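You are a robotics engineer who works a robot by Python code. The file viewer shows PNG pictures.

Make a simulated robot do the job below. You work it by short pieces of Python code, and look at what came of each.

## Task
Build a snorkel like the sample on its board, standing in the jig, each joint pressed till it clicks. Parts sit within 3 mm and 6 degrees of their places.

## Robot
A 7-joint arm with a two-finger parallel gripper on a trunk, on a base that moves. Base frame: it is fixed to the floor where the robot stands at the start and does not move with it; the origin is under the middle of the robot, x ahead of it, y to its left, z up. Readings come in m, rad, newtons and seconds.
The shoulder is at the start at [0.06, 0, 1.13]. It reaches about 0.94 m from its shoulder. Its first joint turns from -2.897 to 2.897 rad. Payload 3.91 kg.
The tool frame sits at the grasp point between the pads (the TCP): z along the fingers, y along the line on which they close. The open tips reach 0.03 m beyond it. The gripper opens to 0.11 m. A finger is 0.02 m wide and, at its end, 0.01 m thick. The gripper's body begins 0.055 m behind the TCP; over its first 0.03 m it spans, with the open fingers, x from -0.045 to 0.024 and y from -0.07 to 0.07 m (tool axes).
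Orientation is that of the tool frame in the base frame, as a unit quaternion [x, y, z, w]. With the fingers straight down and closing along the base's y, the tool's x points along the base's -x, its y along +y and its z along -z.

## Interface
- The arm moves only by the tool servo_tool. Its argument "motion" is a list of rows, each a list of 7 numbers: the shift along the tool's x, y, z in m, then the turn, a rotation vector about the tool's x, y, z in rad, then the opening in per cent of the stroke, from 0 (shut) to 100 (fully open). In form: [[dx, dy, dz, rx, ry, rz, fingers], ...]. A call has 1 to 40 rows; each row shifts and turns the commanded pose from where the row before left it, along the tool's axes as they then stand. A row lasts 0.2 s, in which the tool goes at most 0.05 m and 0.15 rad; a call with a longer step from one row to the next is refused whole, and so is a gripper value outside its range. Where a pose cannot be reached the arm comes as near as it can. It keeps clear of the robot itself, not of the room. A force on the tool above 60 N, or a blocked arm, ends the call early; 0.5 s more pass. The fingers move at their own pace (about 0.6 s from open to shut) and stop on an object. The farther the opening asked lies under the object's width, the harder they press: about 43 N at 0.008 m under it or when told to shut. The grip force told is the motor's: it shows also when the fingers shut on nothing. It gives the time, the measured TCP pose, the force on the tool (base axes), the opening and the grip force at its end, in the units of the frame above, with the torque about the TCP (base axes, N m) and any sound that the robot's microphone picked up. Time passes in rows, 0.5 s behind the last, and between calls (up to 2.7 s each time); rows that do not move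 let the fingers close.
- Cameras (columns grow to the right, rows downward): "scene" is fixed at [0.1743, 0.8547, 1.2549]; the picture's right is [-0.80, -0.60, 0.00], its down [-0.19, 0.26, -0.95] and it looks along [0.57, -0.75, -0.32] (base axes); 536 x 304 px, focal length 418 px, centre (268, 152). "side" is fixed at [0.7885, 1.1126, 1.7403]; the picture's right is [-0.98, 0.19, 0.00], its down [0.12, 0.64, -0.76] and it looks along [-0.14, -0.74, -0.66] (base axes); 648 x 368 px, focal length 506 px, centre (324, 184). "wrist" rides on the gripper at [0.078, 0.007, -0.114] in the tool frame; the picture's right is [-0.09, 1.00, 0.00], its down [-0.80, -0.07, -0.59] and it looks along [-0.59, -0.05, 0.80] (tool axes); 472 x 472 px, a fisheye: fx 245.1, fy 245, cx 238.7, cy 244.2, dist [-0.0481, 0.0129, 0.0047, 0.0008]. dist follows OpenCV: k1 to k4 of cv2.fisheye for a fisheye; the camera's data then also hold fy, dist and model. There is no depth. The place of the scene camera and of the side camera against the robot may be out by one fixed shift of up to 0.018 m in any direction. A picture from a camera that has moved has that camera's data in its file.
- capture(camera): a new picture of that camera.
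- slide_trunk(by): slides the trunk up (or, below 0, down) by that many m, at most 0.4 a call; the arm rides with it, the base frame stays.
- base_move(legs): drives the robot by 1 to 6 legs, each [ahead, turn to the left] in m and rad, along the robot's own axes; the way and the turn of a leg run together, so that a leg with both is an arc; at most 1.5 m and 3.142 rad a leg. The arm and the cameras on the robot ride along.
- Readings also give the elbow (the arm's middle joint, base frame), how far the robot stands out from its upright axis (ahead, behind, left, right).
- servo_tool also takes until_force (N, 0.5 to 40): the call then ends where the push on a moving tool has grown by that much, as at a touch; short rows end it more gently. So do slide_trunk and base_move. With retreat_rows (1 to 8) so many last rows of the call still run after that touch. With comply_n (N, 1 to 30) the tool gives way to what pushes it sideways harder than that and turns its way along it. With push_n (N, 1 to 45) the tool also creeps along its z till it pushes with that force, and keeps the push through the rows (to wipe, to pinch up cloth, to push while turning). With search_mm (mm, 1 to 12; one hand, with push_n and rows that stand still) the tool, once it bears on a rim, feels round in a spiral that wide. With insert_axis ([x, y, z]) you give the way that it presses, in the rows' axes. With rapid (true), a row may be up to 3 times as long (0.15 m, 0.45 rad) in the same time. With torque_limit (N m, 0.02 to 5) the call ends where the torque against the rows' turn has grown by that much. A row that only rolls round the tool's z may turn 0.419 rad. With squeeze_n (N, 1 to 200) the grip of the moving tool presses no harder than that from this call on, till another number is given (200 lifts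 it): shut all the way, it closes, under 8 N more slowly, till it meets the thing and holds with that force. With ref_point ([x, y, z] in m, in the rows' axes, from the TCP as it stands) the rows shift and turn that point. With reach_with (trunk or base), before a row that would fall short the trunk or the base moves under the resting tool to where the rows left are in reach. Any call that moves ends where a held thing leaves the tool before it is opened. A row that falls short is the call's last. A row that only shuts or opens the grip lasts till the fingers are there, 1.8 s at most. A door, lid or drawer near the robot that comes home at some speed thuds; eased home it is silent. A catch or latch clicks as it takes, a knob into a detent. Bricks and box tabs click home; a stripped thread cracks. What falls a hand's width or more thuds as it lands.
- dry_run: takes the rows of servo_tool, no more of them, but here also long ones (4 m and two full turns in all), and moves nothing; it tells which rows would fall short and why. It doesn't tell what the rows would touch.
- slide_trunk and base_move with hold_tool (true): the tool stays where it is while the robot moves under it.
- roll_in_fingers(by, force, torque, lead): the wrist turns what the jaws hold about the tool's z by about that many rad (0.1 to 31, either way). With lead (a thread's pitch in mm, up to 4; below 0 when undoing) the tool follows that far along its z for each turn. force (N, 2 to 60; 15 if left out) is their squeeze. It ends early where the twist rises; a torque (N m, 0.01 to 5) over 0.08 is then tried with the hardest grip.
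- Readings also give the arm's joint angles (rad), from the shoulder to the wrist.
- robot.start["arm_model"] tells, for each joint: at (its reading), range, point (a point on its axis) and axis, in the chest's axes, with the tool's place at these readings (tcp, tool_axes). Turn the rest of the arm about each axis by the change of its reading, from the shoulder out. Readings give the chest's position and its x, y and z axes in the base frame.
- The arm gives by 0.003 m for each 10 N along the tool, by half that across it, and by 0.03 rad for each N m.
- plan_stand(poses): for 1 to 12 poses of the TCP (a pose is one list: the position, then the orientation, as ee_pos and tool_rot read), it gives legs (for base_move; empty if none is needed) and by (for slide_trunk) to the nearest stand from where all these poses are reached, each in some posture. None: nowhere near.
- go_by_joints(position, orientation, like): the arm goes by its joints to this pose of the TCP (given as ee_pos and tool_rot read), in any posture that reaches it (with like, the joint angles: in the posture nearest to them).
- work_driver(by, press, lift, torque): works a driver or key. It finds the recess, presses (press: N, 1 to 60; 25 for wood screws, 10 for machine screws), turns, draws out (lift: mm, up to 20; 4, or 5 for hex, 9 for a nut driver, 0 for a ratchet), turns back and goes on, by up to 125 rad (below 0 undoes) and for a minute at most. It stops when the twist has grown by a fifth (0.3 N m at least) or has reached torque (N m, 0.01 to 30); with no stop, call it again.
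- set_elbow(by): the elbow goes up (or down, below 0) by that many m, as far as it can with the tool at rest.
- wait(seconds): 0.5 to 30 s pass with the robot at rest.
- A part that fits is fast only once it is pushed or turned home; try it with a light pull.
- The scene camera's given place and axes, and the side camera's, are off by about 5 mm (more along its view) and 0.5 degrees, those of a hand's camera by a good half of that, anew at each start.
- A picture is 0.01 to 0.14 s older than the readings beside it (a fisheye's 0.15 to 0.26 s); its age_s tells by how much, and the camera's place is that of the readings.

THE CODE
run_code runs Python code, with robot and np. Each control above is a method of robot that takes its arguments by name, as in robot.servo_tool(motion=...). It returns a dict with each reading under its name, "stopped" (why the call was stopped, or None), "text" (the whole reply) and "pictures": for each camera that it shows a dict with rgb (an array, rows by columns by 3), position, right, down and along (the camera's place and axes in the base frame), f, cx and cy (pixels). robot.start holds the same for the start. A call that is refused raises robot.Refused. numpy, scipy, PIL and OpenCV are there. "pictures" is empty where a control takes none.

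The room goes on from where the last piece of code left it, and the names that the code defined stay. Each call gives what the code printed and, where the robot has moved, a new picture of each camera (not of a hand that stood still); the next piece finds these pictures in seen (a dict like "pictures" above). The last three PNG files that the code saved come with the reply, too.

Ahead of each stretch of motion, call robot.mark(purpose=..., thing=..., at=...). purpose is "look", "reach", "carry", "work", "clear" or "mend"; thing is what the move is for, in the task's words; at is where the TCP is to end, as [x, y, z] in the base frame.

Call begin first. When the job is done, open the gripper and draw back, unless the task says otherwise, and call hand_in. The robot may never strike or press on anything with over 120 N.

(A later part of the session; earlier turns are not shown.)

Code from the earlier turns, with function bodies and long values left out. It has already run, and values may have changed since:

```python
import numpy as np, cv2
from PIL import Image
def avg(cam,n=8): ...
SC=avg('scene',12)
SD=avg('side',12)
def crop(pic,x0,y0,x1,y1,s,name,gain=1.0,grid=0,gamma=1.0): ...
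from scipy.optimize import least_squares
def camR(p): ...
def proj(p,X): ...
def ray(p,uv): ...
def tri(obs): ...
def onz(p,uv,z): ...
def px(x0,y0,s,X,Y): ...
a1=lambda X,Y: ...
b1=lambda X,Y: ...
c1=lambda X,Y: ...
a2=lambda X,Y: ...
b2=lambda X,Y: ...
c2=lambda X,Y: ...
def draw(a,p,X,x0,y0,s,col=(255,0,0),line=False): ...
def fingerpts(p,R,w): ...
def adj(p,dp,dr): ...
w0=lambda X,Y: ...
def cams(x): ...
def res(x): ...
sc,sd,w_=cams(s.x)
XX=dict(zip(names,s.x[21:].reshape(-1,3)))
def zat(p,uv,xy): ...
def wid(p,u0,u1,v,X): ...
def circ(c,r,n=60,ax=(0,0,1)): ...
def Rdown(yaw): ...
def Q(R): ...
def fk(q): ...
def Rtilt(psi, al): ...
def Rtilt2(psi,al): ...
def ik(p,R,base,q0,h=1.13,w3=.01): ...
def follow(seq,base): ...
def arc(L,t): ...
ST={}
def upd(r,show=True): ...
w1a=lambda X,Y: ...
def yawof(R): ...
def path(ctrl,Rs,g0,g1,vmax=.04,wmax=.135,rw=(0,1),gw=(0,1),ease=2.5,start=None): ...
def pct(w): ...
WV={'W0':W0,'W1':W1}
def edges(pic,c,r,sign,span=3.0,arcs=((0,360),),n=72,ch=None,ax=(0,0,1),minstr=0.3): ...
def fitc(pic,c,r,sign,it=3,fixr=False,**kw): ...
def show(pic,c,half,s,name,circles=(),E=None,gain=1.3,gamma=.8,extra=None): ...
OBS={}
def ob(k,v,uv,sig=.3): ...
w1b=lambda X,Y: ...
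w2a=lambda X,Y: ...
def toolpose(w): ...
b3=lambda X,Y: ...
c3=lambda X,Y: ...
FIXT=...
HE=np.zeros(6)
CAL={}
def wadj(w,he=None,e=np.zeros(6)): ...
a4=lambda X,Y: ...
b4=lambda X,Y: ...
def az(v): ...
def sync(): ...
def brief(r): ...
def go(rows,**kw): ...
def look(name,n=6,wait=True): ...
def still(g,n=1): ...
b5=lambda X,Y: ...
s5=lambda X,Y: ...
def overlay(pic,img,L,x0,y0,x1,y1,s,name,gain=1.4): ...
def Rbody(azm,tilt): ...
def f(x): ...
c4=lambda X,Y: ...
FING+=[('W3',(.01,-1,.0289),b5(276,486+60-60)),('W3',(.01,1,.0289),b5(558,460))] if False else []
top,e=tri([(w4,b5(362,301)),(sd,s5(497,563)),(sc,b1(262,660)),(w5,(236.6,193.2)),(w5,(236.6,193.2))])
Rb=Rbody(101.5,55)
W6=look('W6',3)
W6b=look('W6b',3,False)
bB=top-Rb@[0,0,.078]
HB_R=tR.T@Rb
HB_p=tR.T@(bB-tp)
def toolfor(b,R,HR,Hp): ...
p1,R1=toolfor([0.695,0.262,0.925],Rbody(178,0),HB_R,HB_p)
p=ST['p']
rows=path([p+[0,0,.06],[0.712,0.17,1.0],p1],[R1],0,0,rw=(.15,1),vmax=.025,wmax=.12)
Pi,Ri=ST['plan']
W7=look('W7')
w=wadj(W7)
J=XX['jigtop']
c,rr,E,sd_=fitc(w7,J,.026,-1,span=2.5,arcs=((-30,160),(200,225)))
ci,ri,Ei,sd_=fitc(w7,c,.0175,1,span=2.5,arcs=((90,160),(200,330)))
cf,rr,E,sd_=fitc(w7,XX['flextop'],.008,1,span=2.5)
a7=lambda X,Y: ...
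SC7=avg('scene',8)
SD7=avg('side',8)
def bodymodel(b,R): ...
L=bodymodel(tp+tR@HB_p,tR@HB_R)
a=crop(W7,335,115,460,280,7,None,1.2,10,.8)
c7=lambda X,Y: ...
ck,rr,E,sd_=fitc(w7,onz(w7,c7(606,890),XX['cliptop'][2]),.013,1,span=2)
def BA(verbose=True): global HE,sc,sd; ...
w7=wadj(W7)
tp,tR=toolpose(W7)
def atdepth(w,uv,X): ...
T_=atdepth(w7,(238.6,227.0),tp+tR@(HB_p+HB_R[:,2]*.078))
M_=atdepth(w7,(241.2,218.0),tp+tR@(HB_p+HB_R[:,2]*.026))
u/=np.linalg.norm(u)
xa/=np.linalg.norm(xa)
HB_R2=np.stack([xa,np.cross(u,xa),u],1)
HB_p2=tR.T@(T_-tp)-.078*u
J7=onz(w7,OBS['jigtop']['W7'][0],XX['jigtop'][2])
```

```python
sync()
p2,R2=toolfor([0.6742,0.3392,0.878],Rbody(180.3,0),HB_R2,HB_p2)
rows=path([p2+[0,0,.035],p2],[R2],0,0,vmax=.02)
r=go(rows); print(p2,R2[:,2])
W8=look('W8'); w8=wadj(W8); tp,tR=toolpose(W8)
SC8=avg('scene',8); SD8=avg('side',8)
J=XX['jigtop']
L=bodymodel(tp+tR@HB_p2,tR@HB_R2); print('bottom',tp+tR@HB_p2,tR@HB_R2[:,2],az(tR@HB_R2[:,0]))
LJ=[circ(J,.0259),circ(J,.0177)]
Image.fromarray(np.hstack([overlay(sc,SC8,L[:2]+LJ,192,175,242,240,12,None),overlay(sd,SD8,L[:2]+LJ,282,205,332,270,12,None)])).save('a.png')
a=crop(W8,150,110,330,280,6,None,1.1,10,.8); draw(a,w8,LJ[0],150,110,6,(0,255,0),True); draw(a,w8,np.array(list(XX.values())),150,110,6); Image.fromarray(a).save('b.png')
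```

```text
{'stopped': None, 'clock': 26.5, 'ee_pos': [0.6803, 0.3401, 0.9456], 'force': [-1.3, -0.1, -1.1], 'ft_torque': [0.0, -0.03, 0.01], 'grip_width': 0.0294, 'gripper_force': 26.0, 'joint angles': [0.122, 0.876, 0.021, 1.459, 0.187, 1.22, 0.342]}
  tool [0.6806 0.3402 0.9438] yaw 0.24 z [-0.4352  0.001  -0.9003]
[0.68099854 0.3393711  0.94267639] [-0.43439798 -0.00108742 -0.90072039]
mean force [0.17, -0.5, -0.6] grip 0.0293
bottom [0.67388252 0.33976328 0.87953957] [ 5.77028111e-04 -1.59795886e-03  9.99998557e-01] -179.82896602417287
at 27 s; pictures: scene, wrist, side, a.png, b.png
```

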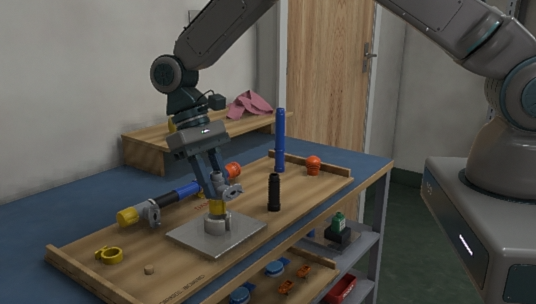

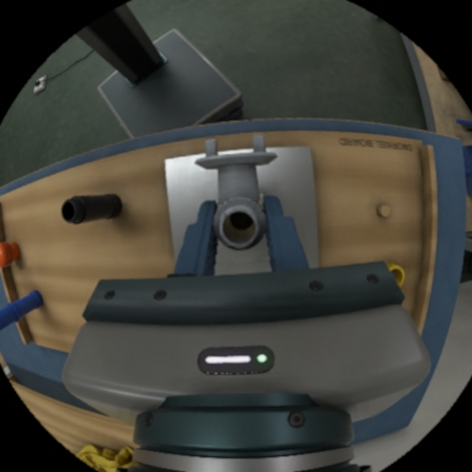

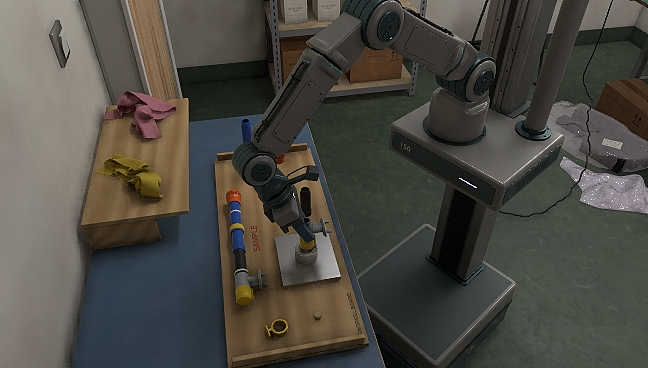

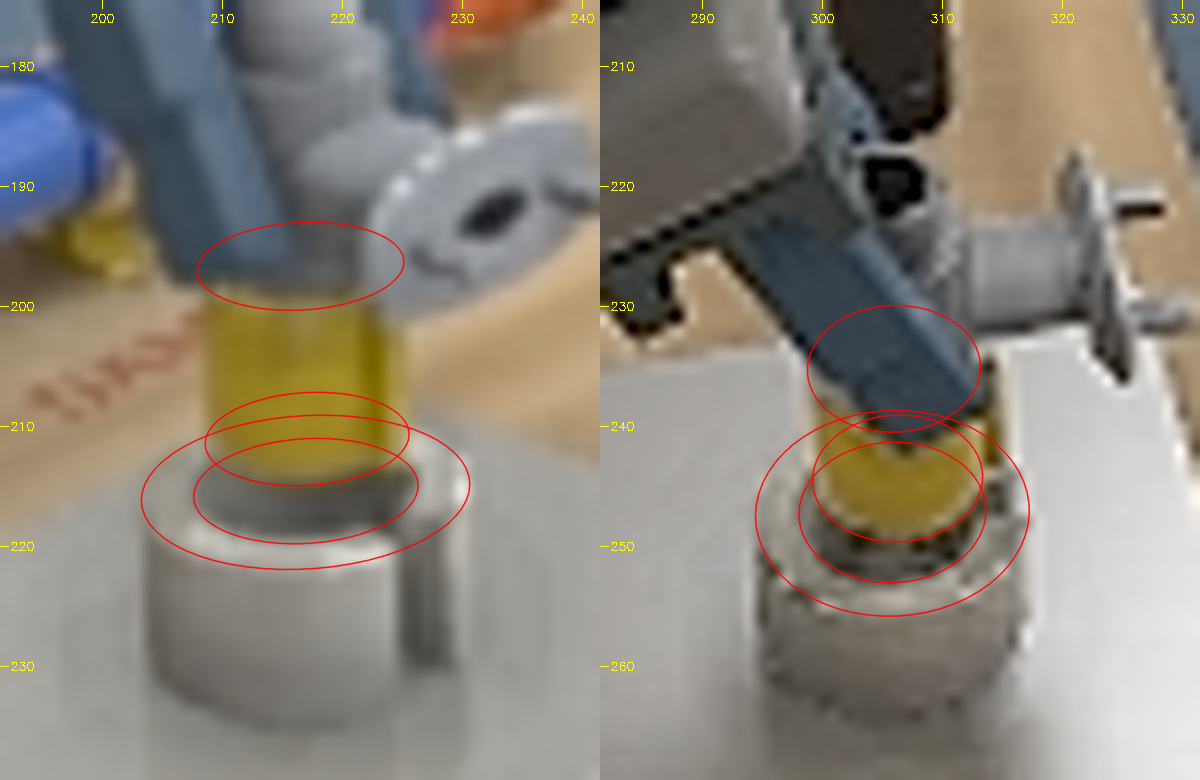

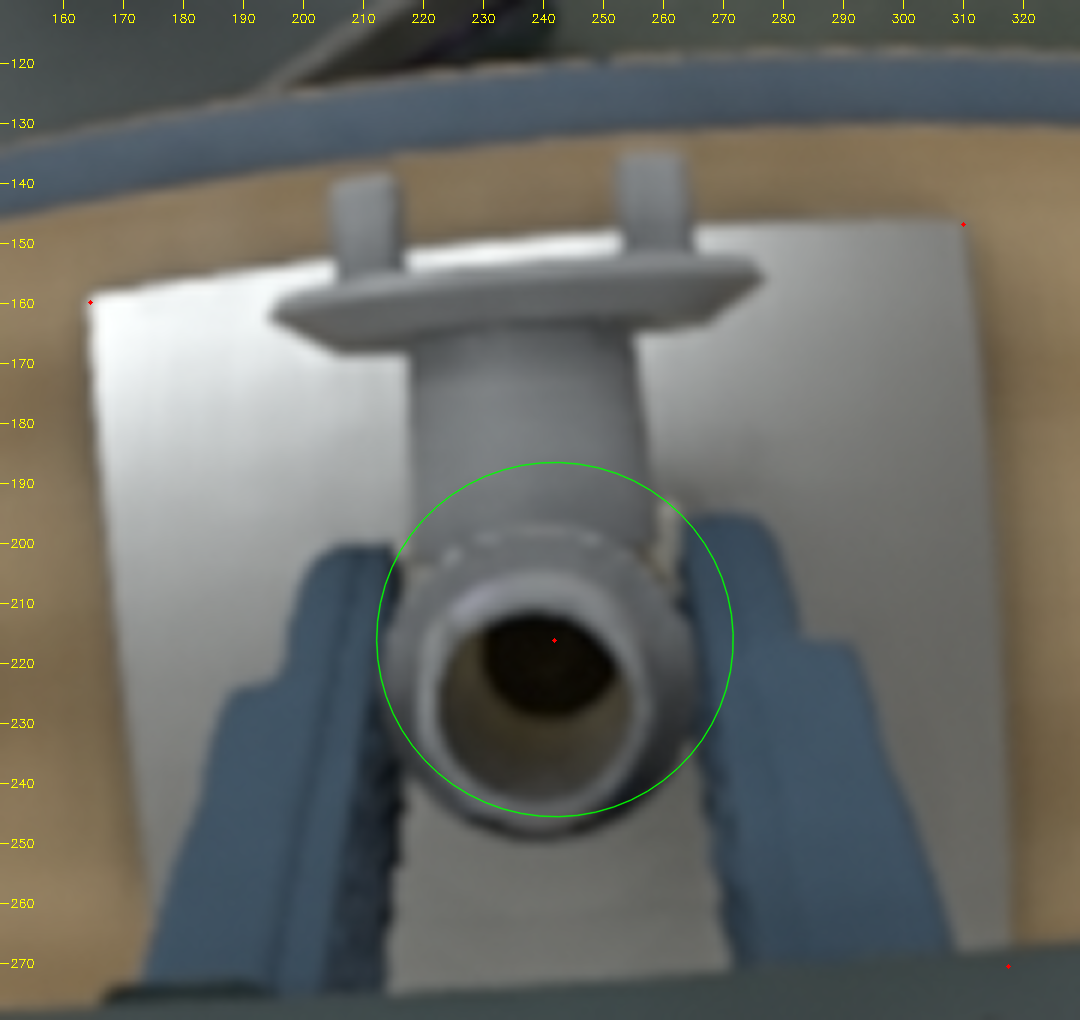

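```python
def line(d,n,g):
    v=ST['R'].T@np.array(d,float)/n
    return [[float(v[0]),float(v[1]),float(v[2]),0,0,0,float(g)]]*n
rows=line([0,-.0004,-.006],2,0)+line([0,0,-.037],10,0)
r=go(rows,until_force=8)
print('bottom',ST['p']+ST['R']@HB_p2)
```

```text
{'stopped': "stopped in row 7: the force on the tool changed by as much as was asked; the commanded pose now lies on the row's line, as far along as the tool got", 'clock': 28.8, 'ee_pos': [0.6806, 0.3389, 0.9309], 'force': [1.4, -0.2, 1.1], 'ft_torque': [-0.09, 0.0, -0.01], 'grip_width': 0.0293, 'gripper_force': 25.9, 'joint angles': [0.122, 0.895, 0.019, 1.463, 0.187, 1.197, 0.339]}
  >> stopped in row 7: the force on the tool changed by as much as was asked; the commanded pose now lies on the row's line, as far along as the tool got
  tool [0.6801 0.3386 0.9307] yaw 0.23 z [-0.4338 -0.0016 -0.901 ]
bottom [0.67333475 0.3383793  0.86597297]
at 29 s; pictures: scene, wrist, side
```

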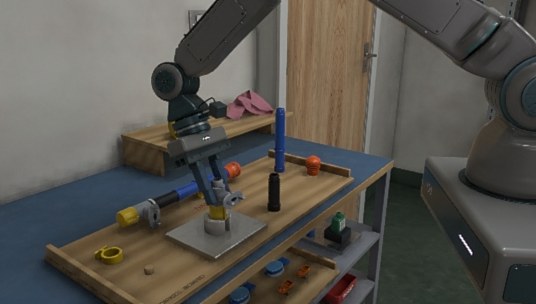

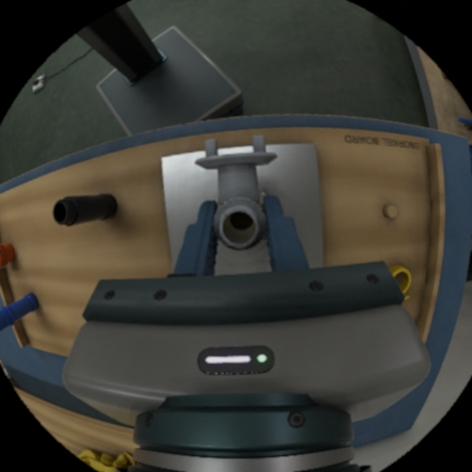

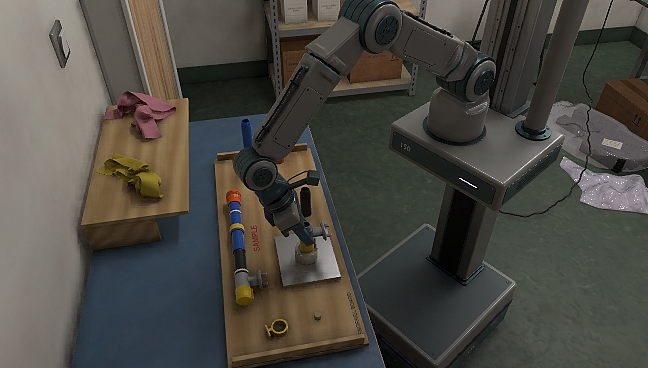

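```python
W9=look('W9'); brief(ST['r']); w9=wadj(W9); tp,tR=toolpose(W9)
SC9=avg('scene',12); SD9=avg('side',12)
L=bodymodel(tp+tR@HB_p2,tR@HB_R2); print('bottom',tp+tR@HB_p2,tR@HB_R2[:,2],az(tR@HB_R2[:,0]))
Image.fromarray(np.hstack([crop(SC9,195,190,240,240,14,None,1.3,10,.8),crop(SD9,285,220,330,270,14,None,1.3,10,.8)])).save('a.png')
a=crop(W9,150,110,330,280,6,None,1.1,10,.8); draw(a,w9,LJ[0],150,110,6,(0,255,0),True); draw(a,w9,np.array(list(XX.values())),150,110,6); Image.fromarray(a).save('b.png')
Image.fromarray(np.hstack([crop(W8,200,180,280,260,7,None,1.3,10,.8),crop(W9,200,180,280,260,7,None,1.3,10,.8)])).save('c.png')
```

```text
mean force [2.19, -1.11, 2.15] grip 0.0293
{'stopped': None, 'clock': 29.4, 'ee_pos': [0.6804, 0.3388, 0.9309], 'force': [2.8, -0.7, 2.8], 'ft_torque': [-0.05, -0.1, 0.05], 'grip_width': 0.0293, 'gripper_force': 26.1, 'joint angles': [0.122, 0.894, 0.019, 1.466, 0.187, 1.192, 0.339]}
  >> mean force: [2.19, -1.11, 2.15]
bottom [0.67407604 0.33916646 0.86690487] [-0.00383812 -0.00155765  0.99999142] -179.78403177560864
at 29 s; pictures: scene, wrist, side, a.png, b.png, c.png
```

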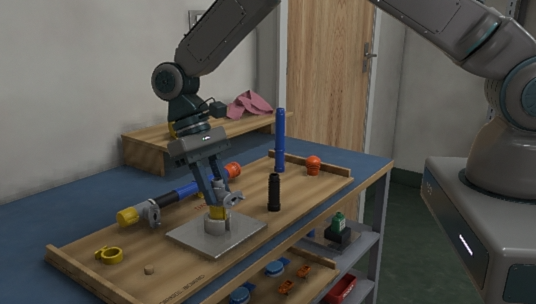

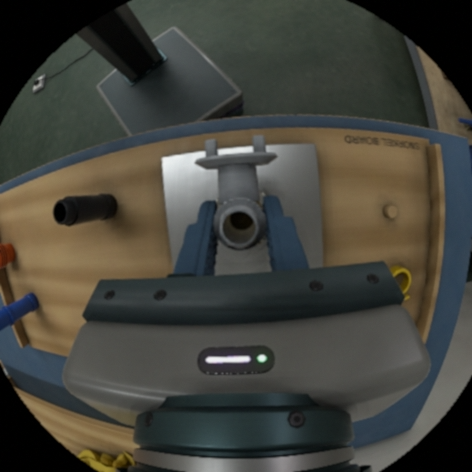

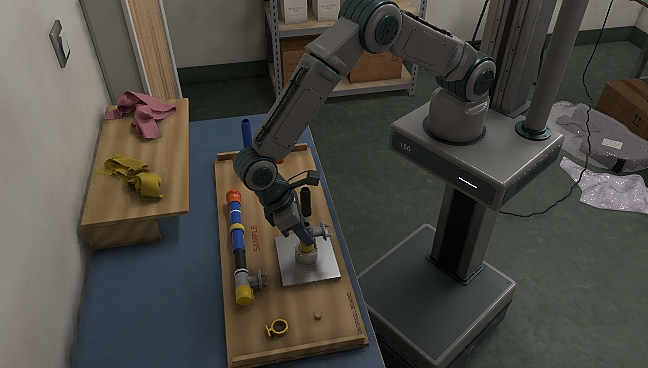

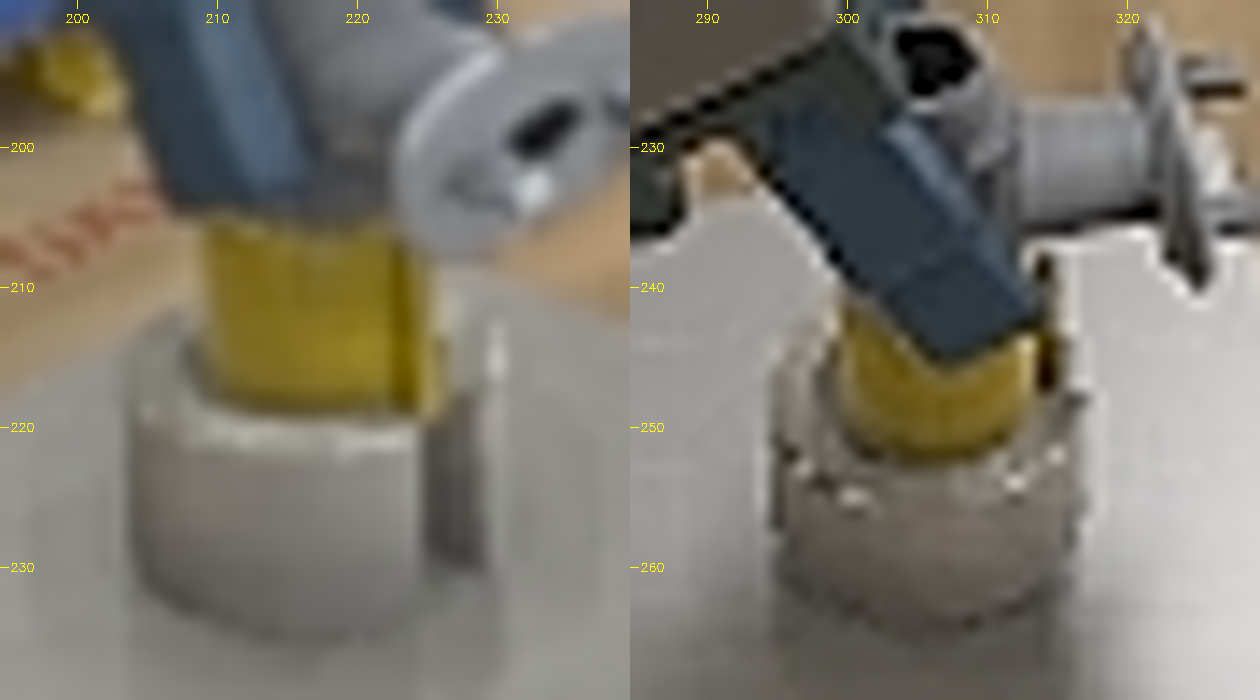

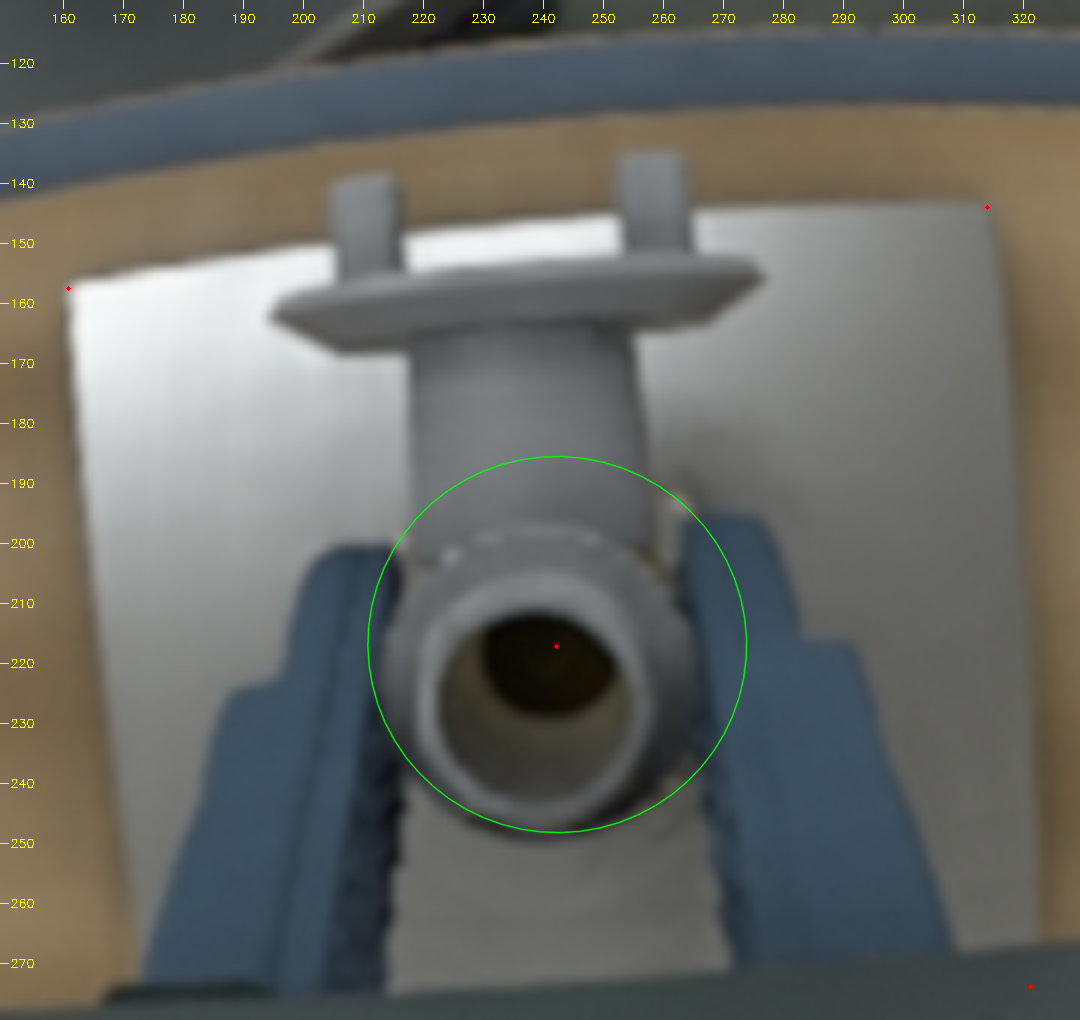

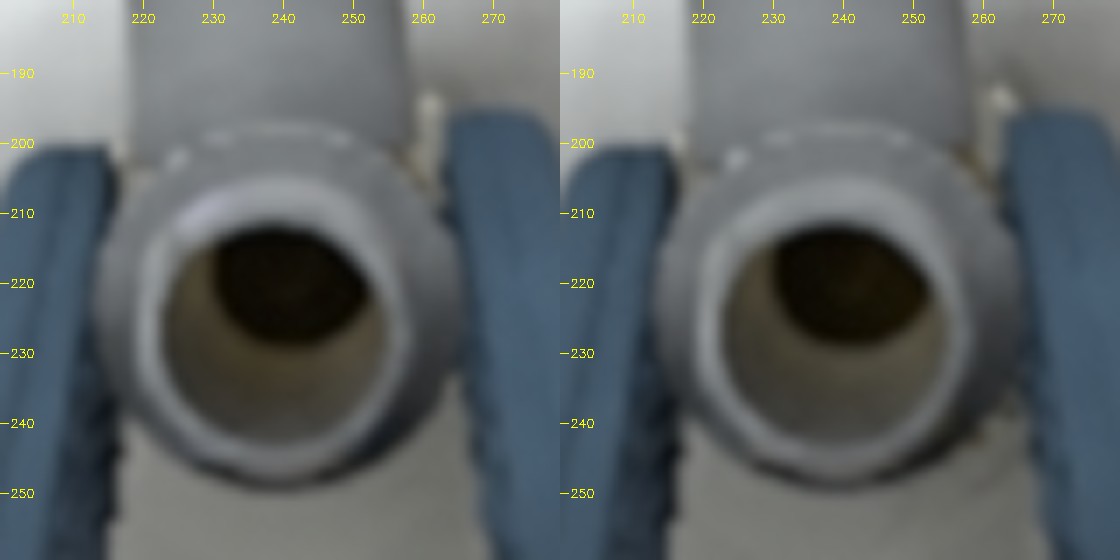

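```python
rows=line([.001,-.0004,-.001],1,0)+line([0,0,-.029],10,0)
r=go(rows,until_force=10,comply_n=3)
print('bottom',ST['p']+ST['R']@HB_p2)
```

```text
{'stopped': "stopped in row 11: the force on the tool changed by as much as was asked; the commanded pose now lies on the row's line, as far along as the tool got", 'clock': 32.2, 'ee_pos': [0.682, 0.3398, 0.9068], 'force': [1.5, 0.2, 2.4], 'ft_torque': [-0.03, -0.07, 0.01], 'grip_width': 0.0293, 'gripper_force': 25.9, 'joint angles': [0.12, 0.935, 0.017, 1.461, 0.187, 1.15, 0.332]}
  >> stopped in row 11: the force on the tool changed by as much as was asked; the commanded pose now lies on the row's line, as far along as the tool got
  tool [0.6814 0.3403 0.9053] yaw 0.22 z [-4.232e-01 -8.000e-04 -9.061e-01]
bottom [0.67540993 0.34011542 0.84055419]
at 32 s; pictures: scene, wrist, side
```

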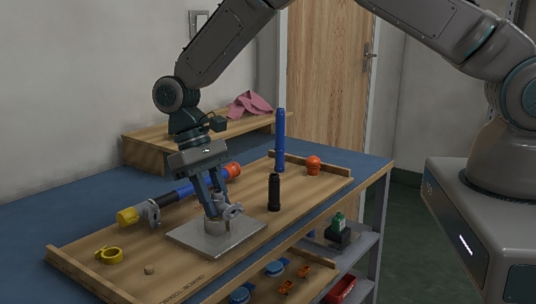

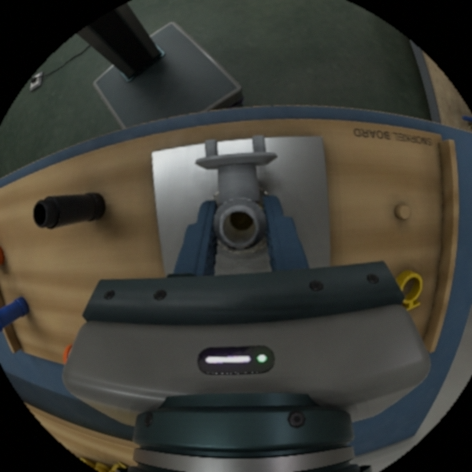

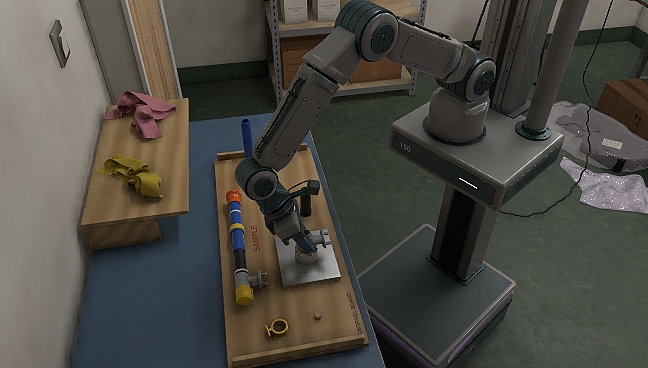

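```python
SC10=avg('scene',12); SD10=avg('side',12)
Image.fromarray(np.hstack([crop(SC10,195,190,250,240,12,None,1.3,10,.8),crop(SD10,285,220,335,270,12,None,1.3,10,.8)])).save('a.png')
```

```text
at 32 s; pictures: a.png
```

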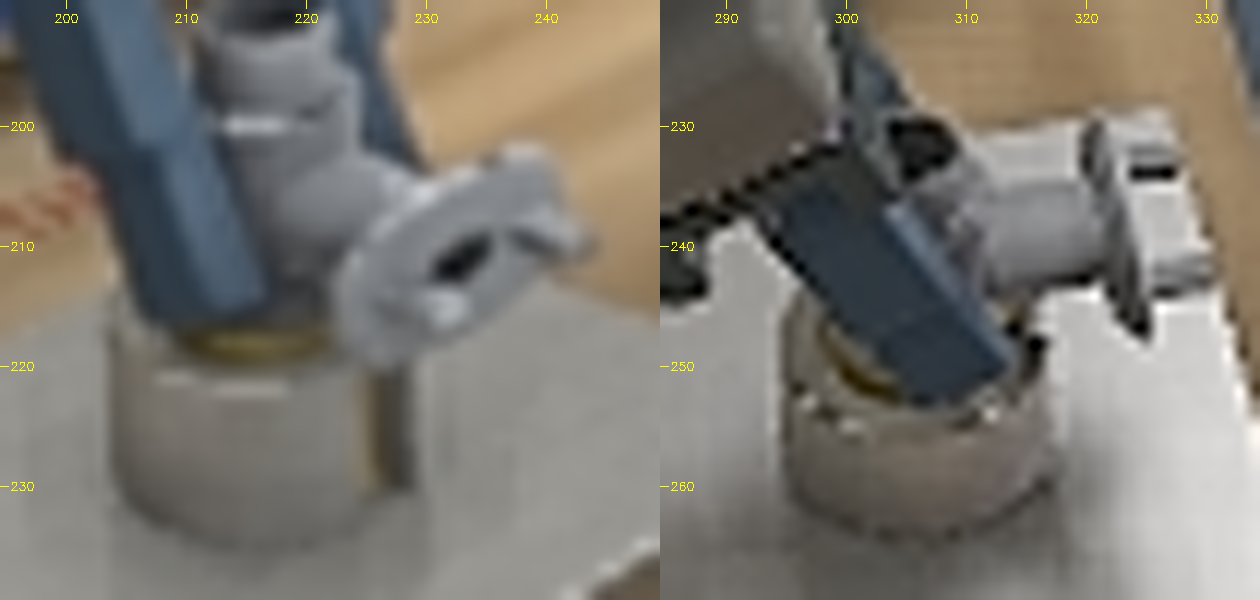

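```python
G=pct(.052)
robot.mark(purpose='clear',thing='snorkel mouthpiece body',at=(ST['p']-.06*ST['R'][:,2]).tolist())
p=ST['p'].copy(); Rn=ST['R'].copy(); Fx=XX['flextop']
rows=path([p-.085*Rn[:,2],[0.66,0.215,1.01],[Fx[0],Fx[1],1.0],[Fx[0],Fx[1],0.958]],[Rdown(10)],G,G,rw=(.15,.9),vmax=.035)
Pi,Ri=ST['plan']; print(np.round(Pi,3))
r=go(still(G)+rows[:3]) if False else None
robot.mark(purpose='reach',thing='snorkel black flex tube',at=[float(Fx[0]),float(Fx[1]),0.898])
r=go(still(G)+rows)
W10=look('W10'); w=wadj(W10)
a=show(w,XX['flextop'],50,9,'a.png',[(XX['flextop'],.008),(XX['flextop']*[1,1,0]+[0,0,.83],.0135)],gain=2,gamma=.6)
XX['bodyJ']=XX['jigtop']*[1,1,0]+[0,0,.919]
a=show(w,XX['bodyJ'],50,9,'b.png',[(XX['bodyJ'],.008),(XX['jigtop'],.026)])
```

```text
[[0.681 0.34  0.905]
 [0.684 0.34  0.911]
 [0.691 0.339 0.929]
 [0.7   0.331 0.956]
 [0.701 0.312 0.98 ]
 [0.693 0.287 0.994]
 [0.681 0.261 1.   ]
 [0.669 0.234 1.004]
 [0.657 0.206 1.006]
 [0.653 0.191 0.983]
 [0.652 0.189 0.964]
 [0.652 0.189 0.958]]
{'stopped': None, 'clock': 35.3, 'ee_pos': [0.6512, 0.1901, 0.9584], 'force': [0.5, 0.2, -0.5], 'ft_torque': [0.01, 0.01, -0.02], 'grip_width': 0.0524, 'gripper_force': 0.1, 'joint angles': [0.269, 0.511, -0.047, 2.084, 0.047, 0.55, 0.031]}
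  tool [0.653  0.1899 0.9573] yaw 9.9 z [-2.1e-03  1.0e-04 -1.0e+00]
mean force [-0.11, 0.06, -0.13] grip 0.0524
a.png origin 188 150 9
b.png origin 347 194 9
at 36 s; pictures: scene, wrist, side, a.png, b.png
```

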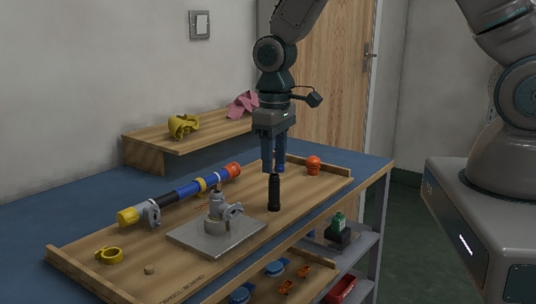

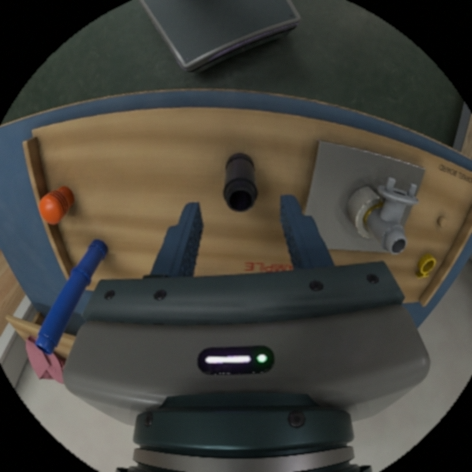

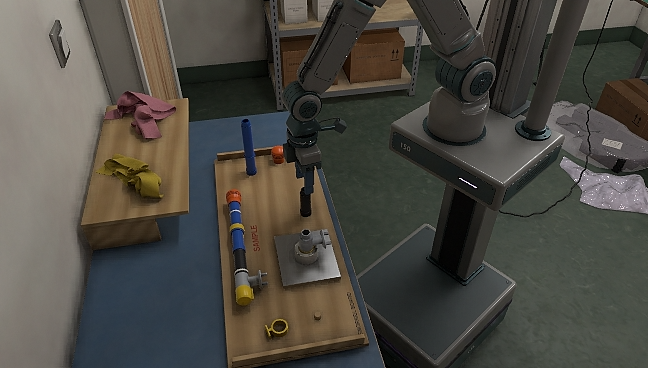

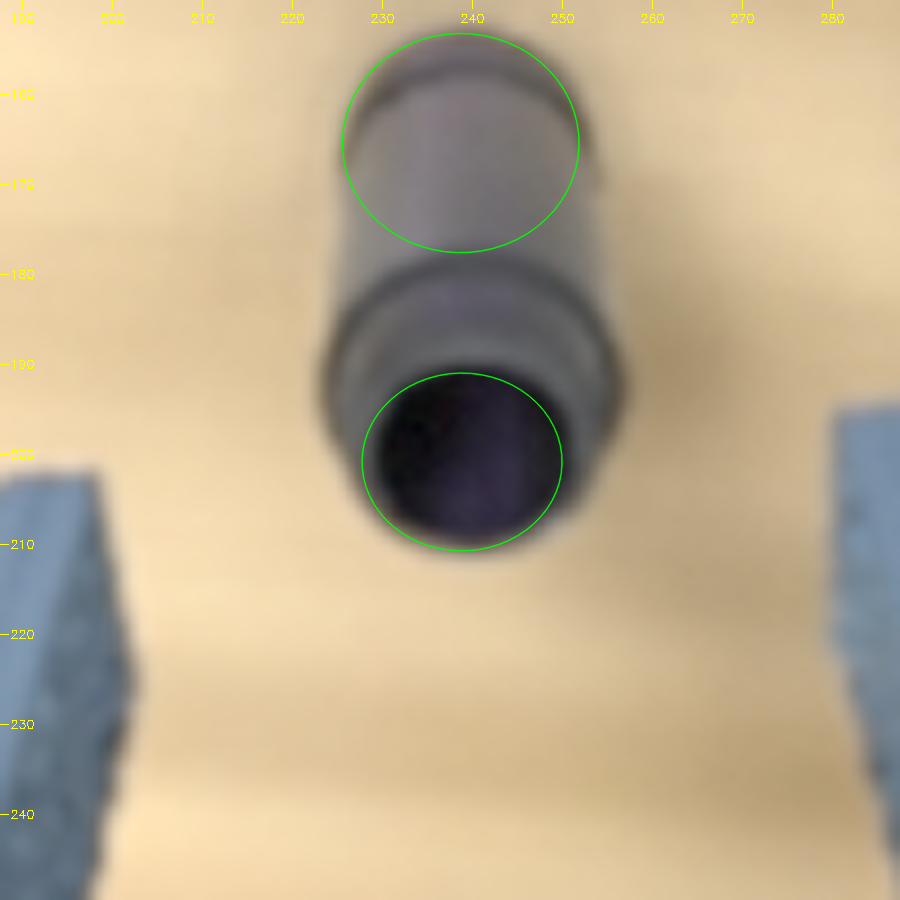

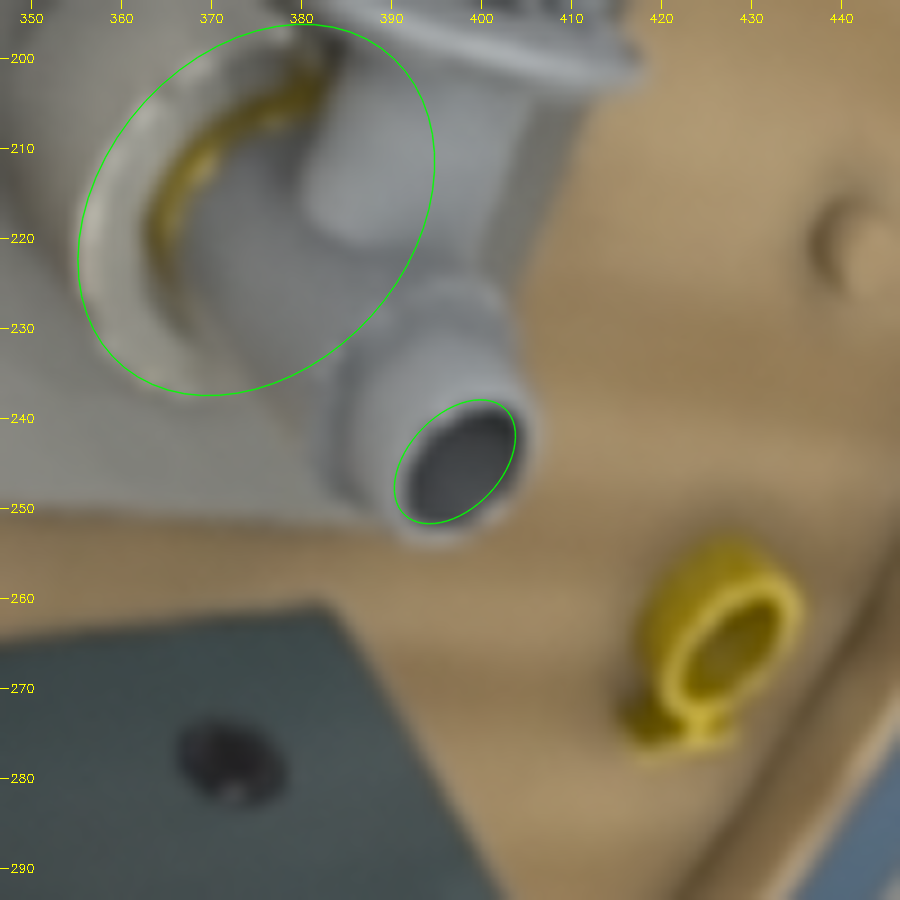

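```python
w=wadj(W10)
cf,rr,E,sd_=fitc(w,XX['flextop'],.008,1,span=2.5,ch=(1,1,0)); print(cf,rr,sd_); ob('flextop','W10',proj(w,cf)[0],.3)
cb,rr,E,sd_=fitc(w,XX['bodyJ'],.008,1,span=2.5); print(cb,rr,sd_); ob('bodyJ','W10',proj(w,cb)[0],.3)
ck,rr,E,sd_=fitc(w,onz(w,(428,265.5),XX['cliptop'][2]),.0127,1,span=1.5); print(ck,rr,sd_); ob('cliptop','W10',proj(w,ck)[0],.5)
G=pct(.052)
rows=path([[cf[0],cf[1],0.897]],[Rdown(10)],G,G,vmax=.018)
r=go(rows+still(0,1),squeeze_n=25)
W11=look('W11')
w=wadj(W11); tp,tR=toolpose(W11)
a=show(w,cf-[0,0,.03],60,8,'a.png',[(cf,.008),(cf*[1,1,0]+[0,0,.83],.0135)],gain=2,gamma=.6)
```

```text
[0.65197745 0.18996665 0.9134364 ] 0.00868702888835657 0.510139991417842
[0.67562614 0.34126958 0.919     ] 0.007912639210551681 0.16184925913673062
[0.76032789 0.51531763 0.84389683] 0.012092691285840987 0.40323940249671125
{'stopped': None, 'clock': 38.7, 'ee_pos': [0.6519, 0.1898, 0.8985], 'force': [1.6, -0.3, 0.3], 'ft_torque': [-0.02, 0.03, 0.0], 'grip_width': 0.0261, 'gripper_force': 25.4, 'joint angles': [0.276, 0.648, -0.037, 2.087, 0.058, 0.41, 0.023]}
  tool [0.6527 0.1902 0.898 ] yaw 10.02 z [-0.0052 -0.0017 -1.    ]
mean force [0.12, 0.18, -0.17] grip 0.026
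a.png origin 180 161 8
at 39 s; pictures: scene, wrist, side, a.png
```

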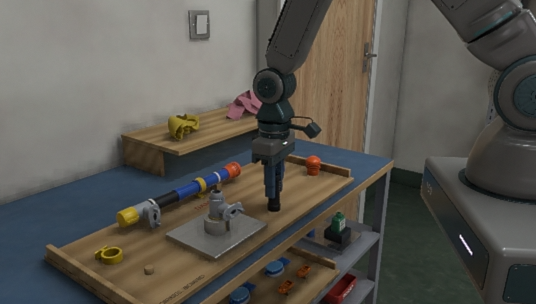

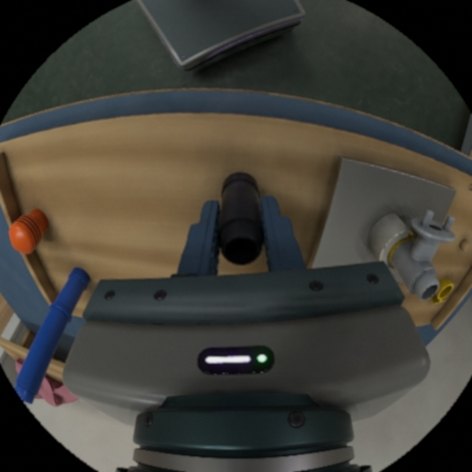

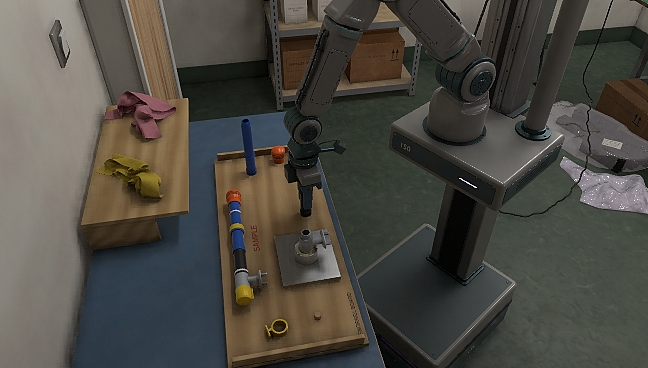

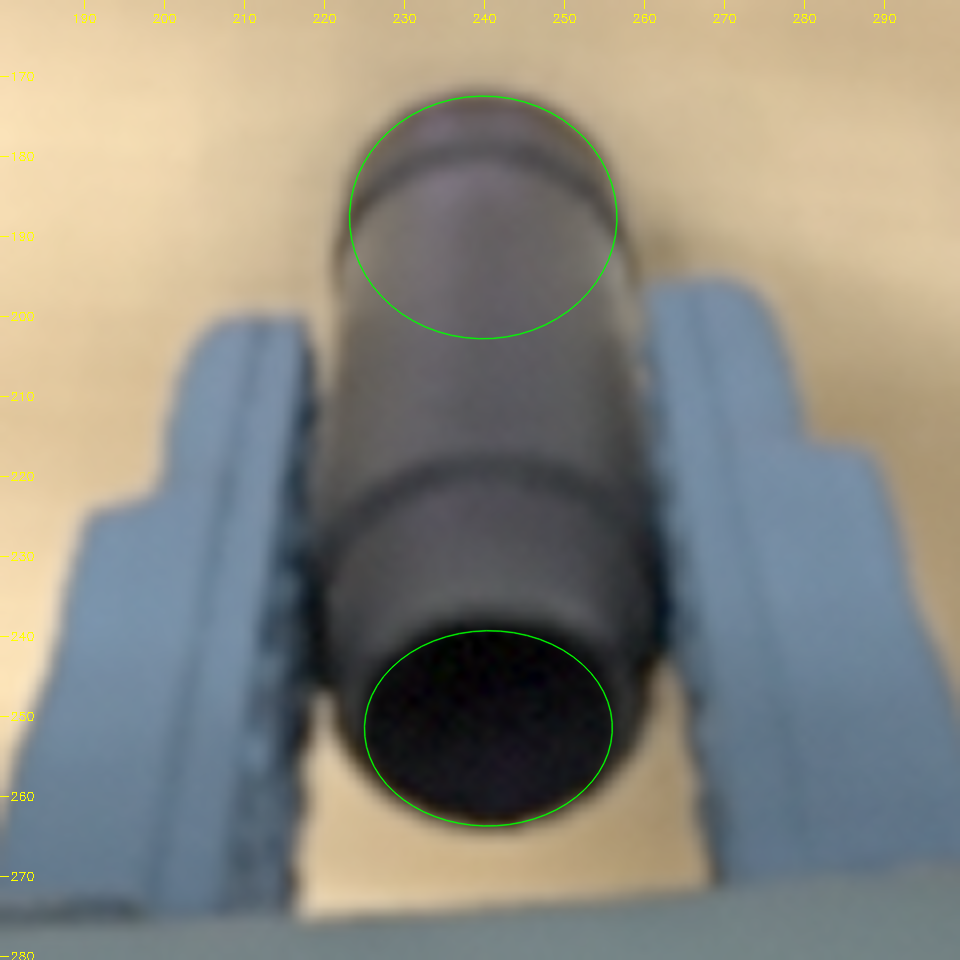

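```python
BJ=np.array([0.675,0.3398,0.919])
robot.mark(purpose='carry',thing='snorkel black flex tube',at=[0.675,0.34,0.975])
sync(); p=ST['p'].copy()
HF=ST['R'].T@(np.array([cf[0],cf[1],.830])-p); print(HF)
goal=BJ+[0,0,.022]-Rdown(30)@HF
rows=path([p+[0,0,.075],[0.66,0.24,1.04],goal+[0,0,.035],goal],[Rdown(30)],0,0,rw=(.2,.95),vmax=.028)
print(np.round(ST['plan'][0],3))
r=go(rows)
W12=look('W12'); w=wadj(W12); tp,tR=toolpose(W12)
a=show(w,BJ,55,9,'a.png',[(BJ,.008),(BJ-[0,0,.012],.015),(XX['jigtop'],.026),(tp+tR@HF,.0135)],gain=1.5,gamma=.7)
SC12=avg('scene',10); SD12=avg('side',10)
Image.fromarray(np.hstack([crop(SC12,195,150,250,220,11,None,1.5,10,.7),crop(SD12,280,195,335,265,11,None,1.5,10,.7)])).save('b.png')
crop(W12,185,123,295,233,9,'c.png',1.5,10,.7)
```

```text
[ 2.96304578e-04 -4.28666806e-05  6.78703999e-02]
[[0.653 0.19  0.898]
 [0.653 0.19  0.903]
 [0.653 0.191 0.918]
 [0.653 0.193 0.943]
 [0.654 0.198 0.968]
 [0.655 0.206 0.992]
 [0.657 0.221 1.013]
 [0.66  0.24  1.029]
 [0.664 0.264 1.038]
 [0.667 0.289 1.042]
 [0.671 0.314 1.04 ]
 [0.674 0.334 1.028]
 [0.675 0.34  1.014]
 [0.675 0.34  1.009]]
{'stopped': None, 'clock': 42.2, 'ee_pos': [0.6739, 0.3381, 1.0126], 'force': [-0.6, 1.6, 0.0], 'ft_torque': [-0.05, 0.0, 0.0], 'grip_width': 0.026, 'gripper_force': 25.3, 'joint angles': [0.072, 0.552, 0.051, 1.791, -0.03, 0.794, 0.024]}
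  tool [0.6746 0.3377 1.0107] yaw 29.82 z [ 0.002   0.0064 -1.    ]
mean force [-0.22, 0.24, -0.62] grip 0.026
a.png origin 186 123 9
at 43 s; pictures: scene, wrist, side, a.png, b.png, c.png
```

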